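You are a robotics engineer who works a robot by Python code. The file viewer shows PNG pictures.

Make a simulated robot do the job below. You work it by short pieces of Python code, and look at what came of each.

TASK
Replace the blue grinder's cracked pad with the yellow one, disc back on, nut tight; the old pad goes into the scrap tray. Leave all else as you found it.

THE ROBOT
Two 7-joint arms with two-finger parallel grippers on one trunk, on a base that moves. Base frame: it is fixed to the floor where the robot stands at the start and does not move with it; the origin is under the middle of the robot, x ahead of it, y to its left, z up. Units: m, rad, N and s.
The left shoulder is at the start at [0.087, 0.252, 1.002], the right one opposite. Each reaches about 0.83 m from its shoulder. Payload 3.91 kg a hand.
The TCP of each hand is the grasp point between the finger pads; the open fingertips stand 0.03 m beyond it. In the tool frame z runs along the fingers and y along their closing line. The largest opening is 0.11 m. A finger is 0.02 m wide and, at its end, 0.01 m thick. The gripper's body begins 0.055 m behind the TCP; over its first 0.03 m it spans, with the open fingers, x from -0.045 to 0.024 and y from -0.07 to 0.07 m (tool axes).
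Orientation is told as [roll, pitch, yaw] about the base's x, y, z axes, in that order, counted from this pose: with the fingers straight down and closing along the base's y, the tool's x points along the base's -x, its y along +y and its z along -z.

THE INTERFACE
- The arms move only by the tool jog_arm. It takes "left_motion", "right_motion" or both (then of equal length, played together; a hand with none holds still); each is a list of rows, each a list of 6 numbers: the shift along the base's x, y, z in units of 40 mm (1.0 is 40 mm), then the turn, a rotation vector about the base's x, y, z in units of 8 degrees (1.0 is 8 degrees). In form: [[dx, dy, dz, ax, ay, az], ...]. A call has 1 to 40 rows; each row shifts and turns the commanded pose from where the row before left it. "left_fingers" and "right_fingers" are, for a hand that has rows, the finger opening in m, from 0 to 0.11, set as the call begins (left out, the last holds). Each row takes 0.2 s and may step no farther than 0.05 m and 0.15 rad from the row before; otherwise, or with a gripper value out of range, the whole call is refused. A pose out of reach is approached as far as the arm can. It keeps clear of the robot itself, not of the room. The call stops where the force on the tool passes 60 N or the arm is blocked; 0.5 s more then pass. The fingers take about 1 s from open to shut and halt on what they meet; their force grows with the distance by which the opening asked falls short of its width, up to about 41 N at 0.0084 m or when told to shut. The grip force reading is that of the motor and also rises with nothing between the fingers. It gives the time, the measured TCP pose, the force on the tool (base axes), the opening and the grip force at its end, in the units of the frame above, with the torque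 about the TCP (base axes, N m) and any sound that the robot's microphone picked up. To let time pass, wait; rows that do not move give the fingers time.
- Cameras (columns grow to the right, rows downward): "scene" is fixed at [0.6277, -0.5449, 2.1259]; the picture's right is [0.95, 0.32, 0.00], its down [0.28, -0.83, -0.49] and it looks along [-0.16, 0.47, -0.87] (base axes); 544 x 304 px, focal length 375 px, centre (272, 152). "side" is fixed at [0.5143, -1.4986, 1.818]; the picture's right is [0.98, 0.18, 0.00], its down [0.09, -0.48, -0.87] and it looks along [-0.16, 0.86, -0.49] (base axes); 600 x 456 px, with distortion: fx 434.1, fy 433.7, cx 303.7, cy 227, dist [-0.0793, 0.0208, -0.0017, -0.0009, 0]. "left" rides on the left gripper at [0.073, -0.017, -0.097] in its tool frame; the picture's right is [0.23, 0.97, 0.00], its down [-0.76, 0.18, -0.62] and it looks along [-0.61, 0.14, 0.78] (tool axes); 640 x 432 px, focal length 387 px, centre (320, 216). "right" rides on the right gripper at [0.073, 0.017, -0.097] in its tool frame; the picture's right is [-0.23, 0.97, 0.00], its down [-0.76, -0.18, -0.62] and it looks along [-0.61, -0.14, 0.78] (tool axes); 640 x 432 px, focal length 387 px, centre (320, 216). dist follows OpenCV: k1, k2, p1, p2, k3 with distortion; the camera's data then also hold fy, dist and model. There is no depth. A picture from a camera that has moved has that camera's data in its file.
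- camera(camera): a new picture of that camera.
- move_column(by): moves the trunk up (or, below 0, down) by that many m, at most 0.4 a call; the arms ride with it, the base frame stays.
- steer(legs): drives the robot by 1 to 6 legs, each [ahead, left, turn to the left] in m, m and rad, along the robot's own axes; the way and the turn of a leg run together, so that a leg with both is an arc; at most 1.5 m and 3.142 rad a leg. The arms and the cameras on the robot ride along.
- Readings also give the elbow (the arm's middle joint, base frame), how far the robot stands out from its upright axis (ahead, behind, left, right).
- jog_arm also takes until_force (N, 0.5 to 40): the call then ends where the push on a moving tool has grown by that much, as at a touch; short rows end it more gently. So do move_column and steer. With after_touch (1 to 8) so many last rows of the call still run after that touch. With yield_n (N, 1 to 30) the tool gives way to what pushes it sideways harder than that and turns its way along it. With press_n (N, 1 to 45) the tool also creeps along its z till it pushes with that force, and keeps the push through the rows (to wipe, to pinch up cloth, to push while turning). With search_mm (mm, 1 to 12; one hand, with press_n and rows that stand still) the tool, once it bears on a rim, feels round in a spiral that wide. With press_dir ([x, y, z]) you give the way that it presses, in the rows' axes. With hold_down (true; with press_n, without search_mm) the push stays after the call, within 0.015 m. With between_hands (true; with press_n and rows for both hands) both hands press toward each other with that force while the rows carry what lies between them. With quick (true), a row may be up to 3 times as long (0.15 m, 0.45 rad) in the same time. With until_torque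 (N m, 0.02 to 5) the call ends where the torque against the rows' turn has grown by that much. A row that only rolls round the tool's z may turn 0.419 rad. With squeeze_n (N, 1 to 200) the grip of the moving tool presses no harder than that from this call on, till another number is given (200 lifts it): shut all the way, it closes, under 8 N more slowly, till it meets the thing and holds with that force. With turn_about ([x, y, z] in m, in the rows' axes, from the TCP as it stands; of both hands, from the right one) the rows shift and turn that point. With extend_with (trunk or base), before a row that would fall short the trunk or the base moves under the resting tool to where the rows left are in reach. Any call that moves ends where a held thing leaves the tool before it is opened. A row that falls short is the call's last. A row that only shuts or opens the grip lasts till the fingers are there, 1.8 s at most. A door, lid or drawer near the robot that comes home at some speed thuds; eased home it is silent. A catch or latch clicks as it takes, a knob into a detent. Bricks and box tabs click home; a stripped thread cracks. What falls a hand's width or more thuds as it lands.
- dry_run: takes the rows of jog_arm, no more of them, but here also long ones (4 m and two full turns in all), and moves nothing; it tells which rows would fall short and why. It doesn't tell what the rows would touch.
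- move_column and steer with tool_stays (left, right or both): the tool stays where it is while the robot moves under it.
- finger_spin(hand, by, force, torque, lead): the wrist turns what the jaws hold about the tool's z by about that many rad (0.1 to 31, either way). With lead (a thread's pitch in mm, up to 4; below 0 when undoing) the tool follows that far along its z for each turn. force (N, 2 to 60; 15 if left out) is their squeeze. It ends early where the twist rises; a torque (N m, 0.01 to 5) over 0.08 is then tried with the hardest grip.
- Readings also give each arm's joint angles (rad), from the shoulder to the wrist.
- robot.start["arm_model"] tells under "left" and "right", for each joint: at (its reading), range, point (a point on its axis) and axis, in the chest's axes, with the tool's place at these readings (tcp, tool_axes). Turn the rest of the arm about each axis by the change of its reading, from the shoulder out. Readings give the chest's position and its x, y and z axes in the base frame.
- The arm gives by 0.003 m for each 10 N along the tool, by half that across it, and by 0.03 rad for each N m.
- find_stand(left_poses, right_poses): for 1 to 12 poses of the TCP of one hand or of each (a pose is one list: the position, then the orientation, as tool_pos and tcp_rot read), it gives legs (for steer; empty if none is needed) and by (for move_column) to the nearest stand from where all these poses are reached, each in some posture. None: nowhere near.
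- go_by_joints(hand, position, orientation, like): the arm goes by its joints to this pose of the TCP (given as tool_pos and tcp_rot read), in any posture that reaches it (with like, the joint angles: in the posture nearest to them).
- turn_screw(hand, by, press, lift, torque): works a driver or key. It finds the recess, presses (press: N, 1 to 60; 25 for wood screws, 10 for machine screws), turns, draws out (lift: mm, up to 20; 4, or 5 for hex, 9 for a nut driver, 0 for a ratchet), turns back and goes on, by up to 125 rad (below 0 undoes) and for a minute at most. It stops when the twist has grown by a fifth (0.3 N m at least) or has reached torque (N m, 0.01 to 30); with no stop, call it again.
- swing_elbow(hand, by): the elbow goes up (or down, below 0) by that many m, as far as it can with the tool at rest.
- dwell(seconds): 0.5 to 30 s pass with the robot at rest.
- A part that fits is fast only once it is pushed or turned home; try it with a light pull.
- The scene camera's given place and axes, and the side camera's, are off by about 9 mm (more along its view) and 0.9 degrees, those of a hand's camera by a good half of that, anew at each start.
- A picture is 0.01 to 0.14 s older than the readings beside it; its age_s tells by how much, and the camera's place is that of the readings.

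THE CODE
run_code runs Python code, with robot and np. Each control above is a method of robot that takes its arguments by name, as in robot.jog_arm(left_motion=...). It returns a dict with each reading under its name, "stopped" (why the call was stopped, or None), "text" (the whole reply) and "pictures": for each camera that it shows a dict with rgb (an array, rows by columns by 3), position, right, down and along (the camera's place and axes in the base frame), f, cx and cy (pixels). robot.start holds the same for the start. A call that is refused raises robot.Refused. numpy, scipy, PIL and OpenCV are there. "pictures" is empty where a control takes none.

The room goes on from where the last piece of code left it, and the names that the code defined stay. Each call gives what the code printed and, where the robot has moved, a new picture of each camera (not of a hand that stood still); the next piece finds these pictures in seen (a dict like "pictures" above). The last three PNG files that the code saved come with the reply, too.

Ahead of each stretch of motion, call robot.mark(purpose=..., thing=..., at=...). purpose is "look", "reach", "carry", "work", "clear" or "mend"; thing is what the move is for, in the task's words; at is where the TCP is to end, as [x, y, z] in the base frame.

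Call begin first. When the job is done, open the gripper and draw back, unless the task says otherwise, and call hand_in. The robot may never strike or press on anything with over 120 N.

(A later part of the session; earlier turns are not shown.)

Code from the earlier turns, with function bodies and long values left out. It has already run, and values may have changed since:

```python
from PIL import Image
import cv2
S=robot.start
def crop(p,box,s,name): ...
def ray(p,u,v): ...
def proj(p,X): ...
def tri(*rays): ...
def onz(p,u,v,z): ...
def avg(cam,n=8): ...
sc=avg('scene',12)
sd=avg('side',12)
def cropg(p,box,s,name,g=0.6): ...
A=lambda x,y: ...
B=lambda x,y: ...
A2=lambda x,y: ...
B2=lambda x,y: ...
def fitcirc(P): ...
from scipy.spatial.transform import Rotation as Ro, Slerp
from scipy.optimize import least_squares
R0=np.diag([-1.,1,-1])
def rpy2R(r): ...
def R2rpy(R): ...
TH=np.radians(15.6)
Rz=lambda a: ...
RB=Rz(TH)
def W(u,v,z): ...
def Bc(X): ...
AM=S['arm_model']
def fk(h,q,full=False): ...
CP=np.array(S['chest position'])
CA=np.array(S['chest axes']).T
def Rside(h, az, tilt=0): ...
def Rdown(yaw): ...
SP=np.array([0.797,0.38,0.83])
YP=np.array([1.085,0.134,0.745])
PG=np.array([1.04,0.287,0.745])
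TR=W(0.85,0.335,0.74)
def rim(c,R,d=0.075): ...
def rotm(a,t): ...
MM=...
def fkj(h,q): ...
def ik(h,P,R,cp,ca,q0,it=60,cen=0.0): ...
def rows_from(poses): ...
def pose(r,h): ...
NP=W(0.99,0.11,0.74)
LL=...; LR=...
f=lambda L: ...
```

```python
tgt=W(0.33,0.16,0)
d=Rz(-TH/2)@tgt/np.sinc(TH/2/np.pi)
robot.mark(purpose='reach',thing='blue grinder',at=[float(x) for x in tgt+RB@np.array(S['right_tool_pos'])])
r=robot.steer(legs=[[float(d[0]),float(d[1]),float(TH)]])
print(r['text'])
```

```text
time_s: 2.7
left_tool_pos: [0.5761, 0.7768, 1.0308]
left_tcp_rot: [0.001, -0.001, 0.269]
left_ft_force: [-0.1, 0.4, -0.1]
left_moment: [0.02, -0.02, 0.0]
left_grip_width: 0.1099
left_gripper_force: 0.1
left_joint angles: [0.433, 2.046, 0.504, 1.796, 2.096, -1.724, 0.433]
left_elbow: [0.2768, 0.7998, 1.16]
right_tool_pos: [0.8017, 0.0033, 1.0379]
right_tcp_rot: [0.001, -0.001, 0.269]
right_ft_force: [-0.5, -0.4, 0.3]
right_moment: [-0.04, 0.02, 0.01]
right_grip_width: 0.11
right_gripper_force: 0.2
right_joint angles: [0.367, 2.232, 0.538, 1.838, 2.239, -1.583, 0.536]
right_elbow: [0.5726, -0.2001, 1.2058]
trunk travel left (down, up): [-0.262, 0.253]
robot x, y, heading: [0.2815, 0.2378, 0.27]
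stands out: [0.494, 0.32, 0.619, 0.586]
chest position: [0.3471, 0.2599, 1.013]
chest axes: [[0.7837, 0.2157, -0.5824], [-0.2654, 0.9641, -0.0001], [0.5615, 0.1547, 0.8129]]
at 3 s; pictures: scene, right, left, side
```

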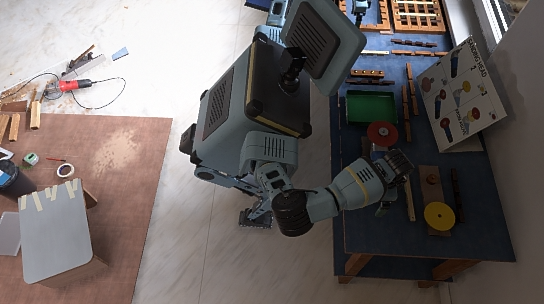

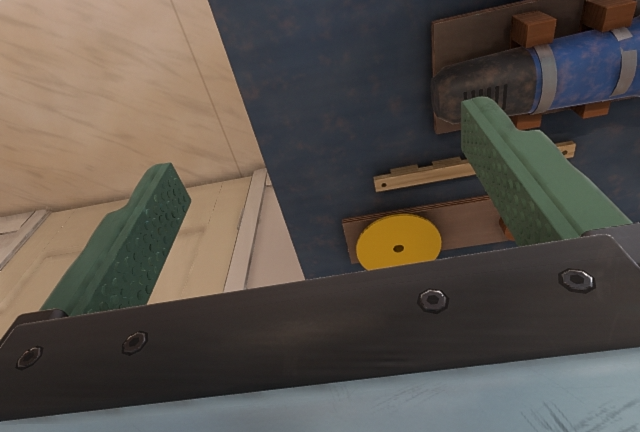

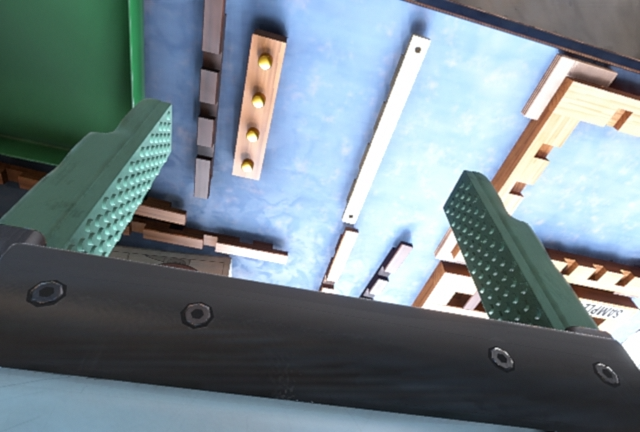

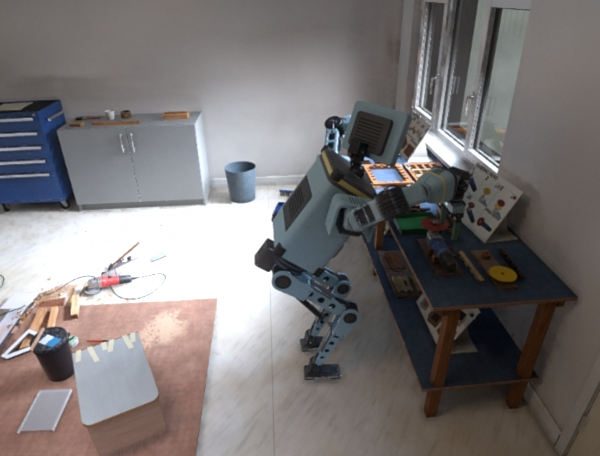

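```python
R1=avg('right',6); L1=avg('left',4)
cropg(R1,(330,130,590,290),5,'a.png',0.8)
cropg(R1,(420,0,640,150),5,'b.png',0.8)
def contour(p,mask):
    cs,_=cv2.findContours(mask.astype(np.uint8),cv2.RETR_LIST,cv2.CHAIN_APPROX_NONE);return sorted([c[:,0].astype(float) for c in cs],key=len,reverse=True)
a=cv2.resize(R1['rgbf'].astype(np.float32),None,fx=4,fy=4,interpolation=cv2.INTER_CUBIC)
cs=contour(R1,(a[...,1]-a[...,2]>48)&(a[...,2]<60))
c=(cs[0]+.5)/4-.5; c=c[c[:,1]<258]; hole=((cs[1]+.5)/4-.5)
print(hole.mean(0),tri(ray(R1,*hole.mean(0)),ray(sc,*A2(796,1046)),ray(sd,*B2(1060,660))))
for z in [0.735,0.745,0.755]:
    print(z,fitcirc([onz(R1,*q,z) for q in c]),fitcirc([onz(R1,*q,z) for q in hole]))
cp=np.array(r['chest position']);ca=np.array(r['chest axes']).T
Rl=Rside('left',-55)
for h,P,R,q0 in [('right',SP+[0,0,.12],Rdown(30),[2.3,0.3,-1.5,1.5,1.7,-1.6,0.9]),('right',SP+[0,0,.035],Rdown(30),[2.3,0.3,-1.5,1.5,1.7,-1.6,0.9]),('left',rim(SP,Rl,.14),Rl,[0.8,1.2,0.3,1.6,1.8,-1,0.5])]:
    q,e,el=ik(h,P,R,cp,ca,q0,150,0.5);print(h,q.round(2),round(e,3),Bc(el).round(2))
```

```text
[398.0434 248.1303] (array([1.0813, 0.1248, 0.7543]), [0.0036, 0.006, 0.0041])
0.735 (array([1.0956, 0.1265]), np.float64(0.059432813319104695)) (array([1.0979, 0.1271]), np.float64(0.006630786329483837))
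0.745 (array([1.0864, 0.1233]), np.float64(0.057942895712701524)) (array([1.0886, 0.1239]), np.float64(0.006464559547576527))
0.755 (array([1.0772, 0.1202]), np.float64(0.05645297810631798)) (array([1.0793, 0.1208]), np.float64(0.006298332765620233))
right [ 2.46  0.17 -1.52  1.38  1.81 -1.71  0.7 ] 0.0 [ 0.74 -0.12  1.09]
right [ 2.31  0.2  -1.57  1.46  1.69 -1.6   0.74] 0.0 [ 0.75 -0.13  1.04]
left [ 0.64  0.68 -0.37  2.32  1.19 -0.43  1.11] 0.0 [0.45 0.61 0.74]
at 3 s; pictures: a.png, b.png
```

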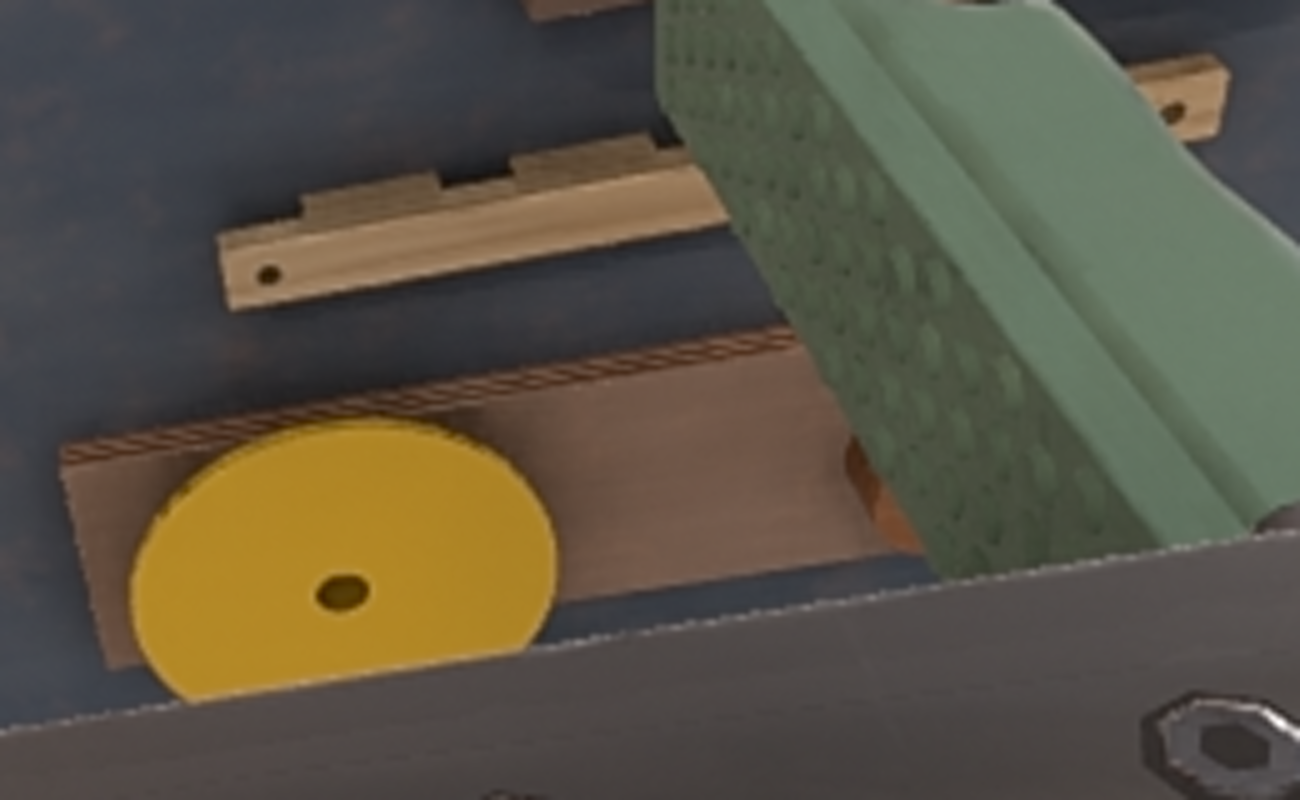

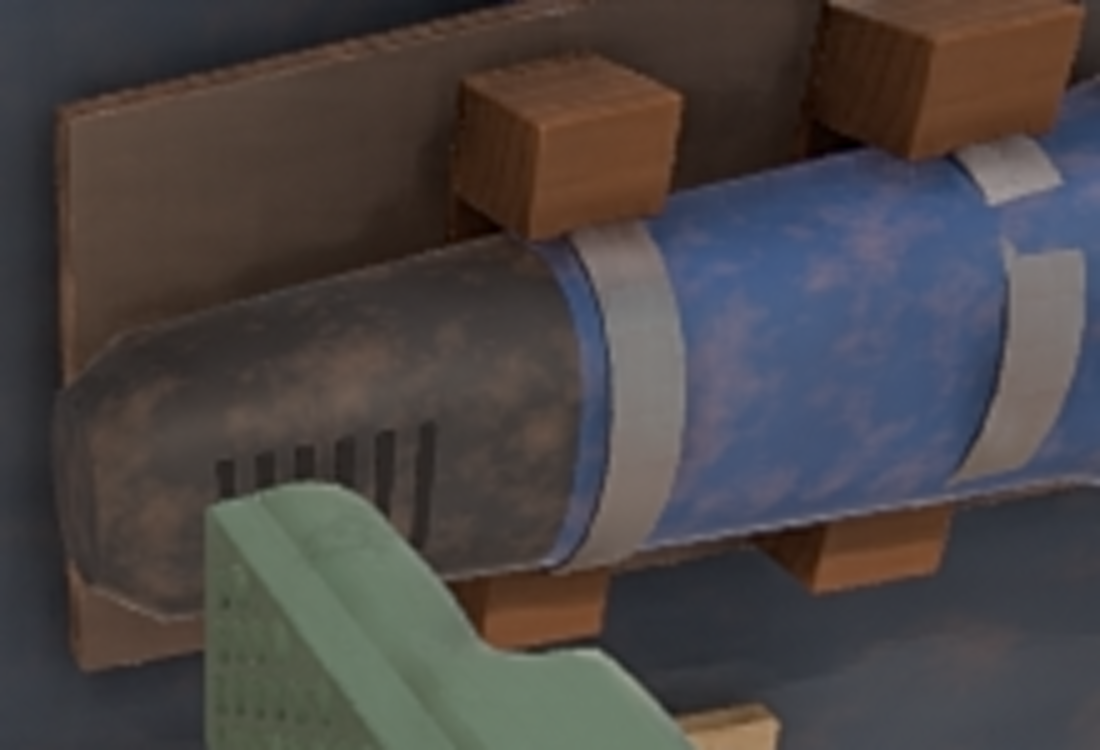

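```python
fl=lambda x:[float(a) for a in x]
P=SP+[0,0,.12]
robot.mark(purpose='reach',thing='nut',at=fl(SP+[0,0,.035]))
r=robot.go_by_joints(hand='right',position=fl(P),orientation=fl(R2rpy(Rdown(30))),like=[2.46,0.17,-1.52,1.38,1.81,-1.71,0.7])
print(r['text'])
```

```text
time_s: 7.9
left_tool_pos: [0.576, 0.7771, 1.0308]
left_tcp_rot: [0.001, -0.001, 0.269]
left_ft_force: [-0.3, -0.1, 0.0]
left_moment: [-0.04, 0.01, -0.01]
left_grip_width: 0.1099
left_gripper_force: 0.0
left_joint angles: [0.428, 2.042, 0.51, 1.798, 2.091, -1.724, 0.435]
left_elbow: [0.2733, 0.8002, 1.1587]
right_tool_pos: [0.7973, 0.3799, 0.9504]
right_tcp_rot: [-0.001, -0.003, 0.798]
right_ft_force: [-0.1, -0.5, -1.1]
right_moment: [-0.02, 0.01, 0.01]
right_grip_width: 0.11
right_gripper_force: 0.1
right_joint angles: [2.449, 0.171, -1.517, 1.382, 1.801, -1.71, 0.703]
right_elbow: [0.7475, 0.0792, 1.0906]
trunk travel left (down, up): [-0.262, 0.253]
robot x, y, heading: [0.2817, 0.2381, 0.27]
stands out: [0.586, 0.32, 0.619, 0.343]
chest position: [0.3466, 0.2586, 1.0155]
chest axes: [[0.7845, 0.2159, -0.5813], [-0.2655, 0.9641, -0.0002], [0.5604, 0.1545, 0.8137]]
at 8 s; pictures: scene, right, side
```

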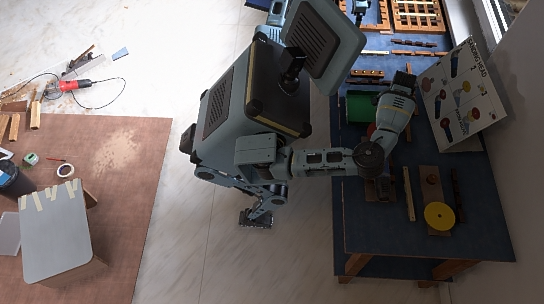

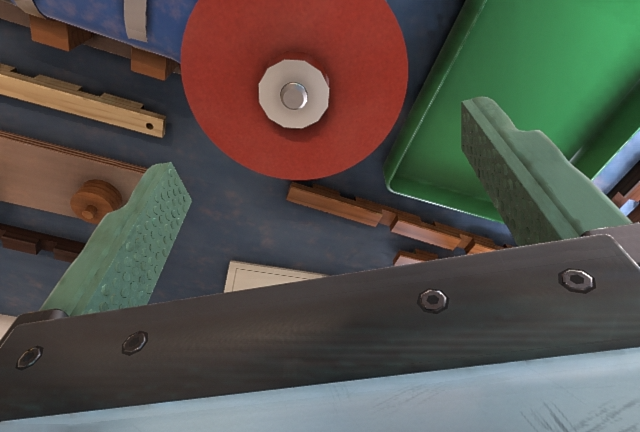

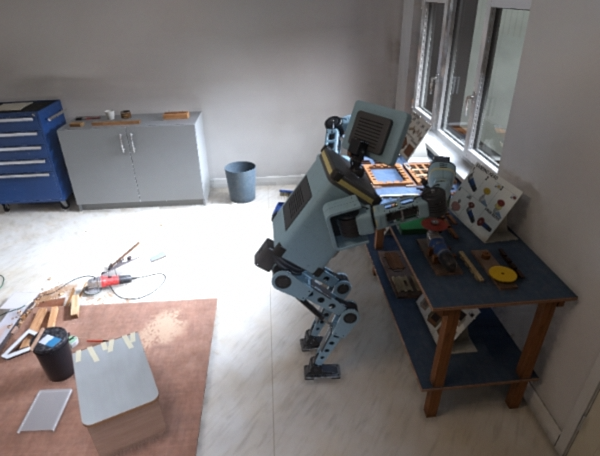

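```python
R2=avg('right',6); R2['tcp']=pose(r,'right')
cropg(R2,(235,35,355,145),9,'a.png',0.8)
cropg(R2,(0,0,260,260),4,'b.png',0.8)
a=cv2.resize(R2['rgbf'].astype(np.float32),None,fx=4,fy=4,interpolation=cv2.INTER_CUBIC)
cs=contour(R2,(a[...,0]-a[...,1]>35)&(a[...,1]<58))
for c in cs[:6]: print(len(c),c.mean(0)/4)
def radial_edge(p,c0,r0,r1,fn,angs):
    from scipy.ndimage import map_coordinates,gaussian_filter1d
    F=fn(p['rgbf']);out=[]
    for t in np.radians(angs):
        rr=np.arange(r0,r1,0.1);x=c0[0]+rr*np.cos(t);y=c0[1]+rr*np.sin(t)
        if y.min()<0: continue
        g=np.abs(gaussian_filter1d(map_coordinates(F,[y,x],order=1),8,order=1));i=g.argmax();out.append((x[i],y[i]))
    return np.array(out)
discE=radial_edge(R2,(294,66),104,122,lambda a:a[...,0]-a[...,1],list(range(-25,70,4))+list(range(105,170,4))+list(range(190,205,4)))
for z in [0.82,0.825,0.83,0.835]:
    print(z,fitcirc([onz(R2,*q,z) for q in discE]))
for z in [0.835,0.84,0.845,0.85]: print(z,onz(R2,293.5,95.5,z))
print({k:v for k,v in R2.items() if k[:3]!='rgb'})
```

```text
2750 [291.93    76.5619]
863 [295.6414  93.3581]
813 [ 93.0049 202.294 ]
404 [311.7636 203.2123]
324 [48.8696 30.6165]
267 [148.485   64.5899]
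0.82 (array([0.8114, 0.3731]), np.float64(0.06616057532771187))
0.825 (array([0.8097, 0.3724]), np.float64(0.06470007697610616))
0.83 (array([0.808 , 0.3716]), np.float64(0.06323957862450622))
0.835 (array([0.8062, 0.3709]), np.float64(0.06177908027289561))
0.835 [0.8114 0.3731 0.835 ]
0.84 [0.8095 0.3723 0.84  ]
0.845 [0.8077 0.3716 0.845 ]
0.85 [0.8059 0.3708 0.85  ]
{'position': array([0.7334, 0.341 , 1.0465]), 'right': array([-0.5383,  0.8428, -0.0003]), 'down': array([0.6573, 0.4201, 0.6257]), 'along': array([ 0.5274,  0.3366, -0.7801]), 'f': 386.8, 'cx': 320.0, 'cy': 216.0, 'age_s': 0.021, 'tcp': (array([0.7973, 0.3799, 0.9504]), array([[-0.6981, -0.716 ,  0.0028],
       [-0.716 ,  0.6981,  0.0014],
       [-0.003 , -0.001 , -1.    ]]))}
at 8 s; pictures: a.png, b.png
```

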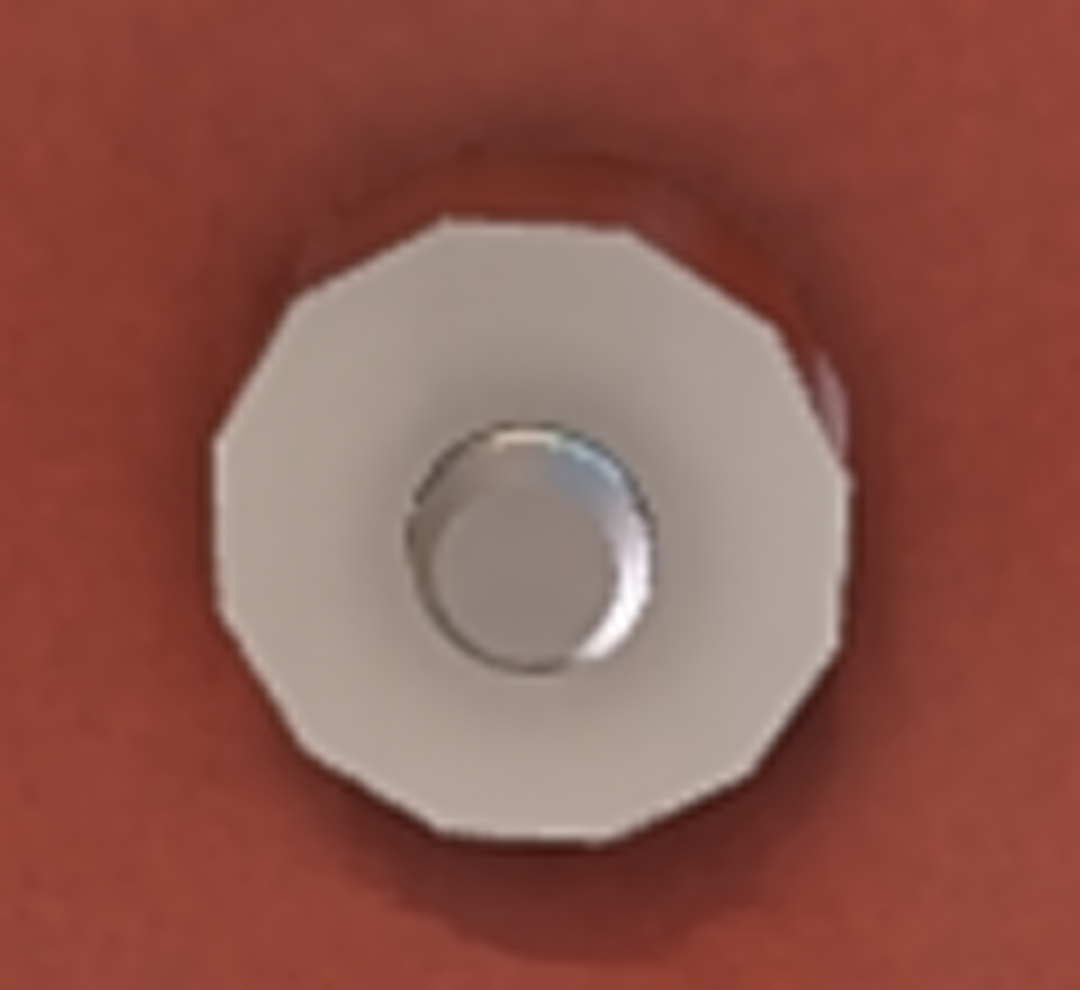

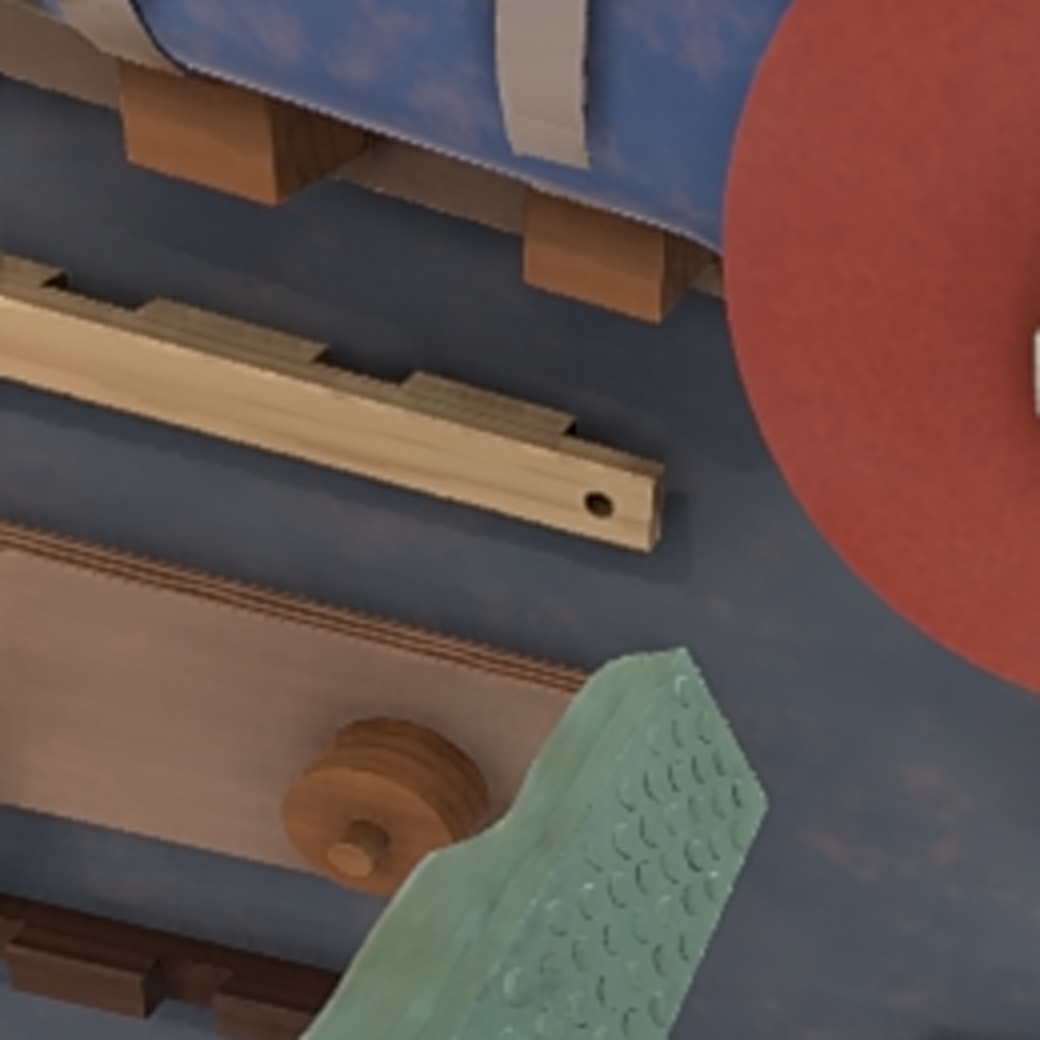

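```python
sc2=avg('scene',8); sd2=avg('side',8)
cropg(sd2,(405,140,475,240),10,'a.png',0.6)
cropg(sc,(260,0,330,100),10,'b.png',0.6)
L0=S['pictures']['left']
C0=lambda x,y:(90+(x+.5)/4-.5,170+(y+.5)/4-.5)
print('bench edge',[Bc(onz(L0,*C0(*q),0.706)) for q in [(300,62),(1400,52)]])
print('tray foot',[Bc(onz(L0,*C0(*q),0.706)) for q in [(820,136),(1280,134)]])
for z in (0.735,0.74,0.745): print('tray rim',[Bc(onz(L0,*C0(*q),z)) for q in [(820,200),(1290,195)]])
print('stick hole',tri(ray(R1,330+1172/5-.4,130+111/5-.4),ray(R2,598/4-.4,504/4-.4)))
print('block corner',tri(ray(R1,420+940/5-.4,577/5-.4),ray(R2,660/4-.4,323/4-.4)),tri(ray(R1,420+485/5-.4,648/5-.4),ray(R2,128/4-.4,161/4-.4)))
```

```text
bench edge [array([0.7301, 0.0946, 0.706 ]), array([0.7418, 0.4554, 0.706 ])]
tray foot [array([0.7677, 0.2629, 0.706 ]), array([0.7737, 0.4196, 0.706 ])]
tray rim [array([0.7724, 0.264 , 0.735 ]), array([0.7769, 0.4179, 0.735 ])]
tray rim [array([0.7683, 0.2646, 0.74  ]), array([0.7728, 0.4166, 0.74  ])]
tray rim [array([0.7643, 0.2652, 0.745 ]), array([0.7688, 0.4152, 0.745 ])]
stick hole (array([0.9388, 0.2958, 0.7342]), [0.0007, 0.0007])
block corner (array([0.8786, 0.2989, 0.7646]), [0.0004, 0.0004]) (array([0.8991, 0.2131, 0.7644]), [0.0009, 0.0009])
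at 8 s; pictures: a.png, b.png
```

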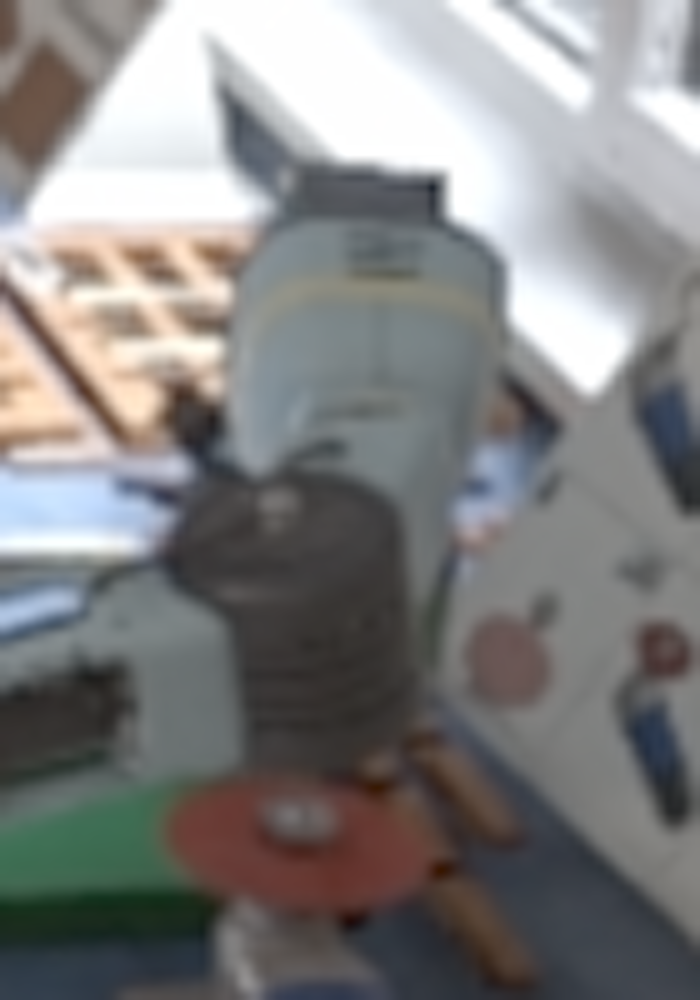

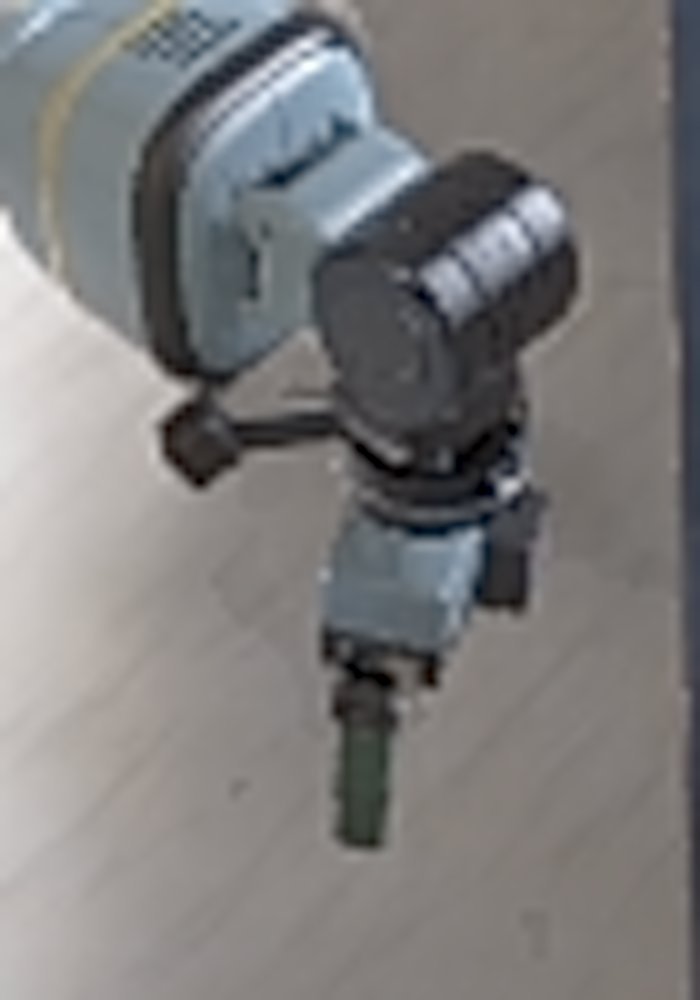

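```python
def mkpath(p0,r0,wps,vmax=0.04,wmax=0.13,n=None,blend=0.25):
    # polyline through the waypoints, corners rounded, eased in and out
    Ps=[np.array(p0)]+[np.array(w[0]) for w in wps];Rs=[r0]+[w[1] for w in wps]
    seg=[max(np.linalg.norm(b-a)/vmax,Ro.from_matrix(rb@ra.T).magnitude()/wmax,1e-3) for a,b,ra,rb in zip(Ps,Ps[1:],Rs,Rs[1:])]
    s=np.r_[0,np.cumsum(seg)];L=s[-1];sl=Slerp(s,Ro.from_matrix(np.array(Rs)));Ps=np.array(Ps)
    lin=lambda t:np.array([np.interp(t,s,Ps[:,k]) for k in range(3)])
    def at(t):
        for i in range(1,len(s)-1):
            b=blend*min(seg[i-1],seg[i])
            if abs(t-s[i])<b:
                x=(t-s[i]+b)/(2*b);ra=sl(s[i]-b+x*b);rb=sl(s[i]+x*b)
                return (1-x)**2*lin(s[i]-b)+2*x*(1-x)*Ps[i]+x*x*lin(s[i]+b),(Ro.from_rotvec((rb*ra.inv()).as_rotvec()*x)*ra).as_matrix()
        return lin(t),sl(min(t,L)).as_matrix()
    if n is None: n=max(2,int(np.ceil(L+(2 if L>2 else 1))))
    k=np.arange(n);w=np.minimum(1,np.minimum(k+1,n-k)/3.);ts=np.r_[0,np.cumsum(w)]/w.sum()*L
    return [at(t) for t in ts]
def plan(left=None,right=None,**kw):
    d={h:w for h,w in (('left',left),('right',right)) if w}
    n=kw.pop('n',None) or max(len(mkpath(*pose(r,h),w,**kw))-1 for h,w in d.items())
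    return {h+'_motion':rows_from(mkpath(*pose(r,h),w,n=n,**kw)) for h,w in d.items()}
def brief(r,hs=('left','right')):
    print('t',r['time_s'],'stopped:',r['stopped'])
    for h in hs: print(h,r[h+'_tool_pos'],r[h+'_tcp_rot'],'F',r[h+'_ft_force'],'M',r[h+'_moment'],'w',r[h+'_grip_width'],r[h+'_gripper_force'],'q',r[h+'_joint angles'],'el',Bc(r[h+'_elbow']).round(3))
    known=('time_s','left_','right_','trunk travel','robot x','stands out','chest')
    for l in r['text'].splitlines():
        if not l.startswith(known) or 'mean' in l: print('>>',l)
def go(left=None,right=None,opts={},**kw):
    global r
    r=robot.jog_arm(**plan(left,right,**kw),**opts);brief(r,[h for h,w in (('left',left),('right',right)) if w]);return r
SP=np.array([0.807,0.3712,0.8325])
Rl=Rside('left',-45)
LW=[(rim(SP,Rl,.20)+[0,0,.06],Rside('left',-45,12)),(rim(SP,Rl,.12),Rl)]
pl=plan(left=LW,blend=0.5);print(len(pl['left_motion']),robot.dry_run(**pl))
```

```text
17 {'stopped': None, 'text': 'left hand would fall short: row 10, 11, 12, 13, 14 (row 10: joint 4 at its end (1 is at the shoulder); short by 0.016 m and 0.07 rad; another posture of the arm reaches the last pose; with extend_with the robot looks for a place from which the rows are in reach)', 'left hand would fall short': 'row 10, 11, 12, 13, 14 (row 10: joint 4 at its end (1 is at the shoulder); short by 0.016 m and 0.07 rad; another posture of the arm reaches the last pose; with extend_with the robot looks for a place from which the rows are in reach)', 'pictures': {}}
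at 8 s; pictures: scene, side
```

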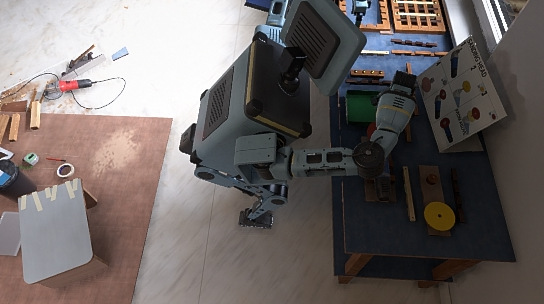

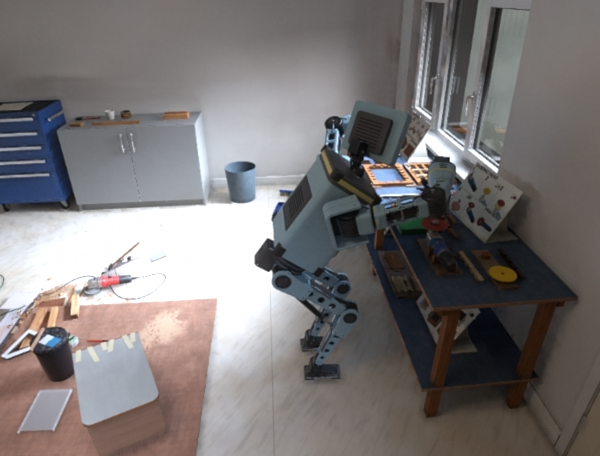

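```python
def sim(h,poses,every=3):
    cp=np.array(r['chest position']);ca=np.array(r['chest axes']).T;q=np.array(r[h+'_joint angles'])
    for i,(P,R) in enumerate(poses):
        q,e,el=ik(h,P,R,cp,ca,q,30)
        if i%every==0 or i==len(poses)-1: print(i,q.round(2),round(e,3),'el',Bc(el).round(2),'wr',Bc(P-0.19*R[:,2]).round(2),'tcp',Bc(P).round(3))
Rl=Rside('left',-55)
LW=[(rim(SP,Rside('left',-65),.19)+[0,0,.045],Rside('left',-58,15)),(rim(SP,Rl,.115),Rl)]
pl=plan(left=LW,blend=0.5);print(len(pl['left_motion']),robot.dry_run(**pl)['text'])
sim('left',mkpath(*pose(r,'left'),LW,blend=.5))
```

```text
16 every row is in reach
0 [ 0.42  2.04  0.51  1.8   2.09 -1.72  0.43] 0.0 el [0.48 0.7  1.16] wr [0.76 0.59 1.22] tcp [0.764 0.594 1.031]
3 [ 0.4   1.96  0.53  1.9   2.18 -1.53  0.59] 0.0 el [0.48 0.71 1.14] wr [0.76 0.59 1.19] tcp [0.769 0.545 1.004]
6 [ 0.32  1.83  0.53  2.08  2.22 -1.16  0.79] 0.0 el [0.48 0.72 1.09] wr [0.74 0.57 1.12] tcp [0.778 0.472 0.965]
9 [ 0.15  1.78  0.5   2.26  2.18 -0.63  0.89] 0.0 el [0.48 0.73 1.07] wr [0.72 0.53 1.04] tcp [0.787 0.399 0.925]
12 [-0.34  1.9   0.66  2.37  2.21  0.05  0.82] 0.0 el [0.54 0.72 1.06] wr [0.7  0.48 0.95] tcp [0.795 0.326 0.885]
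15 [-0.9   2.2   0.92  2.28  2.03  0.62  0.82] 0.0 el [0.64 0.66 1.  ] wr [0.7  0.4  0.85] tcp [0.809 0.245 0.839]
16 [-0.95  2.24  0.93  2.25  2.01  0.68  0.82] 0.0 el [0.65 0.65 0.99] wr [0.7  0.39 0.83] tcp [0.811 0.235 0.832]
at 8 s; pictures: scene, side
```

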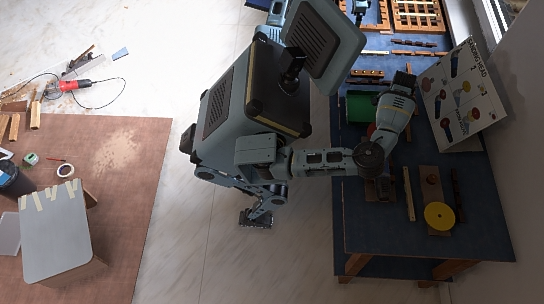

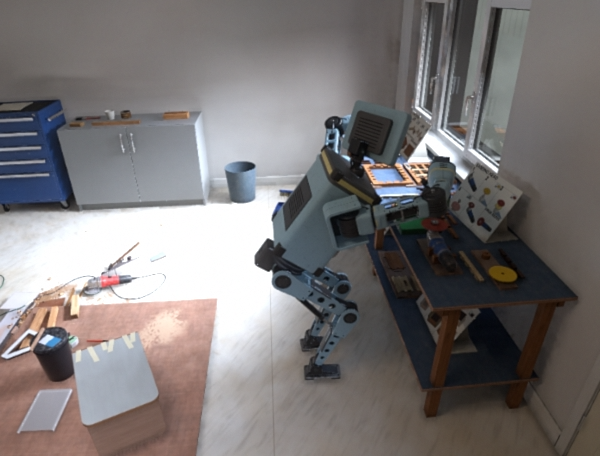

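```python
ps=mkpath(*pose(r,'left'),LW,blend=.5)+[(rim(SP,Rl,.075),Rl),(rim(SP,Rl,.075)+[0,0,.05],Rl),(W(0.86,0.42,1.0),Rside('left',-40)),(W(0.88,0.55,1.0),Rside('left',-20)),(rim(SP,Rl,.075)+[0,0,.05],Rl),(rim(SP,Rl,.075),Rl)]
t=robot.dry_run(left_motion=rows_from(ps))['text'];print(t)
if t.startswith('every'):
    robot.mark(purpose='reach',thing='disc',at=fl(rim(SP,Rl,.115)))
    go(left=LW,blend=.5,opts=dict(left_fingers=0.035))
```

```text
every row is in reach
t 11.5 stopped: None
left [0.7159, 0.4449, 0.8346] [-1.571, 0.003, 0.88] F [1.0, 0.8, 0.3] M [0.01, 0.01, 0.01] w 0.0349 0.0 q [-0.852, 2.285, 0.824, 2.267, 2.014, 0.754, 0.864] el [0.657 0.646 1.006]
>> left joints allow a turn about the tool's z of: [4.014, -2.269]
at 12 s; pictures: scene, left, side
```

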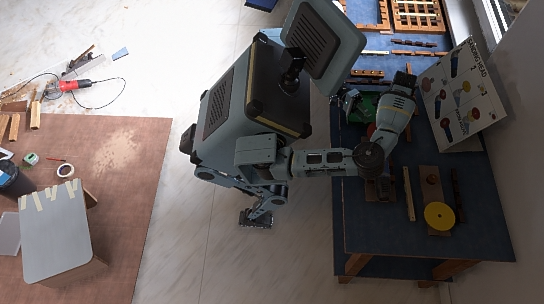

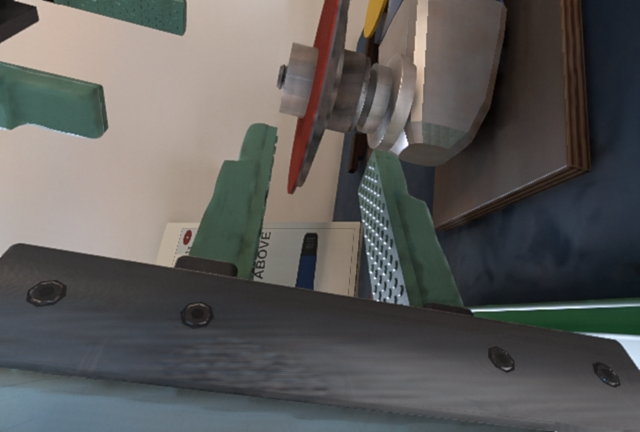

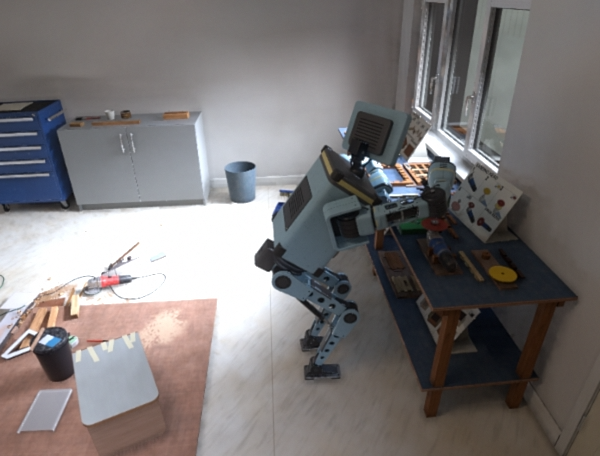

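```python
def shot(h,n=6):
    p=avg(h,n);p['tcp']=pose(r,h);p['other']=pose(r,'left' if h=='right' else 'right');p['h']=h;p['w']=r[h+'_grip_width'];return p
r=robot.camera(camera='left');brief(r)
L2=shot('left');R3=shot('right')
def planeview(p,c,ex,ey,wx,wy,s,name,g=0.8,grid=None):
    # picture of the plane through c spanned by ex (right), ey (up); s px per mm
    xs=np.arange(wx[0],wx[1],1/s)/1000;ys=np.arange(wy[1],wy[0],-1/s)/1000
    X=c+xs[None,:,None]*ex+ys[:,None,None]*ey
    uv=proj(p,X.reshape(-1,3)).reshape(len(ys),len(xs),2).astype(np.float32)
    a=cv2.remap((p['rgbf'] if 'rgbf' in p else p['rgb']).astype(np.float32),uv[...,0],uv[...,1],cv2.INTER_CUBIC)
    im=np.ascontiguousarray((255*(np.clip(a,0,255)/255)**g).astype(np.uint8))
    if grid:
        for x in range(int(np.ceil(wx[0]/grid)*grid),int(wx[1]),grid):
            u=int((x-wx[0])*s);cv2.line(im,(u,0),(u,12),(0,255,255),1);cv2.putText(im,str(x),(u+2,24),0,0.45,(0,255,255),1)
        for y in range(int(np.ceil(wy[0]/grid)*grid),int(wy[1]),grid):
            v=int((wy[1]-y)*s);cv2.line(im,(0,v),(12,v),(0,255,255),1);cv2.putText(im,str(y),(14,v+4),0,0.45,(0,255,255),1)
            for x in range(int(np.ceil(wx[0]/grid)*grid),int(wx[1]),grid): cv2.circle(im,(int((x-wx[0])*s),v),1,(0,255,255),-1)
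    if name: Image.fromarray(im).save(name)
    return a
EZ=np.array([0,0,1.])
def sideview(p,c,wx,wy,s,name,**k):
    d=c-p['position'];d[2]=0;d/=np.linalg.norm(d);return planeview(p,c,np.cross(d,EZ),EZ,wx,wy,s,name,**k)
sideview(L2,SP,(-75,55),(-70,35),10,'a.png',grid=10)
def tiles(L,name,hw=22,s=10,g=0.7,cols=3):
    ims=[]
    for p,(u,v) in L:
        a=np.pad(p['rgbf'],((hw,hw),(hw,hw),(0,0)))[v:v+2*hw,u:u+2*hw].astype(np.float32)
        a=cv2.resize(a,None,fx=s,fy=s,interpolation=cv2.INTER_CUBIC);im=np.ascontiguousarray((255*(np.clip(a,0,255)/255)**g).astype(np.uint8))
        for x in range(u-hw,u+hw):
            for y in range(v-hw,v+hw):
                if x%5==0 and y%5==0: cv2.circle(im,(int((x-u+hw+.5)*s),int((y-v+hw+.5)*s)),1,(255,0,255),-1)
            if x%10==0: cv2.putText(im,str(x),(int((x-u+hw+.5)*s)-12,12),0,0.45,(255,0,255),1)
        for y in range(v-hw,v+hw):
            if y%10==0: cv2.putText(im,str(y),(0,int((y-v+hw+.5)*s)+4),0,0.45,(255,0,255),1)
        ims.append(im)
    while len(ims)%cols: ims.append(ims[0]*0)
    Image.fromarray(np.vstack([np.hstack(ims[i:i+cols]) for i in range(0,len(ims),cols)])).save(name)
def tcam(p):
    P,R=p['tcp'];return dict(position=R.T@(p['position']-P),right=R.T@p['right'],down=R.T@p['down'],along=R.T@p['along'],f=p['f'],cx=p['cx'],cy=p['cy'])
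for p,w in [(R3,.11),(L2,.11),(L2,.0349)]:
    print(tcam(p));print(proj(tcam(p),[[sx*.01,sy*w/2,.03] for sy in(-1,1) for sx in (1,-1)]))
tiles([(R1,(175,183)),(R3,(175,183)),(R3,(470,122)),(L1,(165,132)),(L1,(458,190)),(R1,(470,122))],'b.png',hw=38,s=6)
tiles([(L2,(265,140)),(L2,(375,170)),(L2,(95,112)),(L2,(175,25))],'c.png',hw=38,s=8,cols=2)
```

```text
Traceback (most recent call last):
  File "code15", line 4, in <module>
    r=robot.camera(camera='left');brief(r)
                                  ~~~~~^^^
  File "code12", line 23, in brief
    print('t',r['time_s'],'stopped:',r['stopped'])
              ~^^^^^^^^^^
KeyError: 'time_s'
at 12 s; pictures: none, as the robot has not moved
```

```python
def camR(p): 
    M=np.stack([p['right'],p['down'],p['along']],1);U,_,Vt=np.linalg.svd(M);return U@Vt
def mount(p,P,R): return R.T@(p['position']-P),R.T@camR(p)
Lp=avg('left',6)
ms={'left':[mount(S['pictures']['left'],*pose(S,'left')),mount(Lp,np.array([0.7159,0.4449,0.8346]),rpy2R([-1.571,0.003,0.88])),mount(L1,np.array([0.5761,0.7768,1.0308]),rpy2R([.001,-.001,.269]))],
    'right':[mount(S['pictures']['right'],*pose(S,'right')),mount(R2,*R2['tcp']),mount(R1,np.array([0.8017,0.0033,1.0379]),rpy2R([.001,-.001,.269]))]}
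for h in ms:
    for t,M in ms[h]: print(h,t,Ro.from_matrix(M).as_rotvec())
MT={h:(np.mean([t for t,M in ms[h]],0),Ro.from_matrix([M for t,M in ms[h]]).mean().as_matrix()) for h in ms}
def tag(p,h):
    R=camR(p)@MT[h][1].T;p['tcp']=(p['position']-R@MT[h][0],R);p['h']=h;return p
def shot(h,n=6): return tag(avg(h,n),h)
L2=tag(Lp,'left');R3=shot('right');tag(L1,'left');tag(R1,'right');tag(R2,'right')
def planeview(p,c,ex,ey,wx,wy,s,name,g=0.8,grid=None):
    xs=np.arange(wx[0],wx[1],1/s)/1000;ys=np.arange(wy[1],wy[0],-1/s)/1000
    X=c+xs[None,:,None]*ex+ys[:,None,None]*ey
    uv=proj(p,X.reshape(-1,3)).reshape(len(ys),len(xs),2).astype(np.float32)
    a=cv2.remap((p['rgbf'] if 'rgbf' in p else p['rgb']).astype(np.float32),uv[...,0].copy(),uv[...,1].copy(),cv2.INTER_CUBIC)
    im=np.ascontiguousarray((255*(np.clip(a,0,255)/255)**g).astype(np.uint8))
    if grid:
        for x in range(int(np.ceil(wx[0]/grid)*grid),int(wx[1]),grid):
            u=int((x-wx[0])*s);cv2.line(im,(u,0),(u,12),(0,255,255),1);cv2.putText(im,str(x),(u+2,24),0,0.45,(0,255,255),1)
        for y in range(int(np.ceil(wy[0]/grid)*grid),int(wy[1]),grid):
            v=int((wy[1]-y)*s);cv2.line(im,(0,v),(12,v),(0,255,255),1);cv2.putText(im,str(y),(14,v+4),0,0.45,(0,255,255),1)
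            for x in range(int(np.ceil(wx[0]/grid)*grid),int(wx[1]),grid): cv2.circle(im,(int((x-wx[0])*s),v),1,(0,255,255),-1)
    if name: Image.fromarray(im).save(name)
    return a
EZ=np.array([0,0,1.])
def sideview(p,c,wx,wy,s,name,**k):
    d=c-p['position'];d[2]=0;d/=np.linalg.norm(d);return planeview(p,c,np.cross(d,EZ),EZ,wx,wy,s,name,**k)
sideview(L2,SP,(-75,55),(-70,35),10,'a.png',grid=10)
def tiles(L,name,hw=22,s=10,g=0.7,cols=3):
    ims=[]
    for p,(u,v) in L:
        a=np.pad(p['rgbf'],((hw,hw),(hw,hw),(0,0)))[v:v+2*hw,u:u+2*hw].astype(np.float32)
        a=cv2.resize(a,None,fx=s,fy=s,interpolation=cv2.INTER_CUBIC);im=np.ascontiguousarray((255*(np.clip(a,0,255)/255)**g).astype(np.uint8))
        for x in range(u-hw,u+hw):
            for y in range(v-hw,v+hw):
                if x%5==0 and y%5==0: cv2.circle(im,(int((x-u+hw+.5)*s),int((y-v+hw+.5)*s)),1,(255,0,255),-1)
            if x%10==0: cv2.putText(im,str(x),(int((x-u+hw+.5)*s)-12,12),0,0.45,(255,0,255),1)
        for y in range(v-hw,v+hw):
            if y%10==0: cv2.putText(im,str(y),(0,int((y-v+hw+.5)*s)+4),0,0.45,(255,0,255),1)
        ims.append(im)
    while len(ims)%cols: ims.append(ims[0]*0)
    Image.fromarray(np.vstack([np.hstack(ims[i:i+cols]) for i in range(0,len(ims),cols)])).save(name)
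def tcam(p):
    P,R=p['tcp'];return dict(position=R.T@(p['position']-P),right=R.T@p['right'],down=R.T@p['down'],along=R.T@p['along'],f=p['f'],cx=p['cx'],cy=p['cy'])
for p,w in [(R3,.11),(L2,.11),(L2,.0349)]:
    print(proj(tcam(p),[[sx*.01,sy*w/2,.03] for sy in(-1,1) for sx in (1,-1)]))
tiles([(R1,(175,183)),(R3,(175,183)),(R3,(470,122)),(L1,(165,132)),(L1,(458,190)),(R1,(470,122))],'b.png',hw=38,s=6)
tiles([(L2,(265,140)),(L2,(375,170)),(L2,(95,112)),(L2,(175,25))],'c.png',hw=38,s=8,cols=2)
print(R3['tcp'],L2['tcp'])
```

```text
left [ 0.0739 -0.0167 -0.0982] [-0.5667 -0.4473  1.2865]
left [ 0.0753 -0.0152 -0.0962] [-0.5671 -0.4523  1.286 ]
left [ 0.0742 -0.0162 -0.0976] [-0.5644 -0.4495  1.2877]
right [ 0.0733  0.0189 -0.0964] [-0.4787 -0.6045  1.7236]
right [ 0.0722  0.0185 -0.0963] [-0.4782 -0.6029  1.7239]
right [ 0.0721  0.0184 -0.0961] [-0.477  -0.6016  1.7235]
[[169.1542 168.7101]
 [191.6944 209.3065]
 [466.2575 105.6207]
 [466.1495 155.9607]]
[[167.4851 108.398 ]
 [168.0718 157.9296]
 [461.8816 170.7722]
 [440.2333 210.8199]]
[[275.4076 131.2637]
 [267.2908 177.2112]
 [368.5563 150.9993]
 [353.4402 193.953 ]]
(array([0.7976, 0.3787, 0.9509]), array([[-0.6978, -0.7163,  0.0028],
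       [-0.7163,  0.6978,  0.0027],
       [-0.0039, -0.0001, -1.    ]])) (array([0.7162, 0.4438, 0.8338]), array([[-0.6352, -0.0011,  0.7723],
       [-0.7723, -0.0029, -0.6352],
       [ 0.0029, -1.    ,  0.001 ]]))
at 12 s; pictures: a.png, b.png, c.png
```

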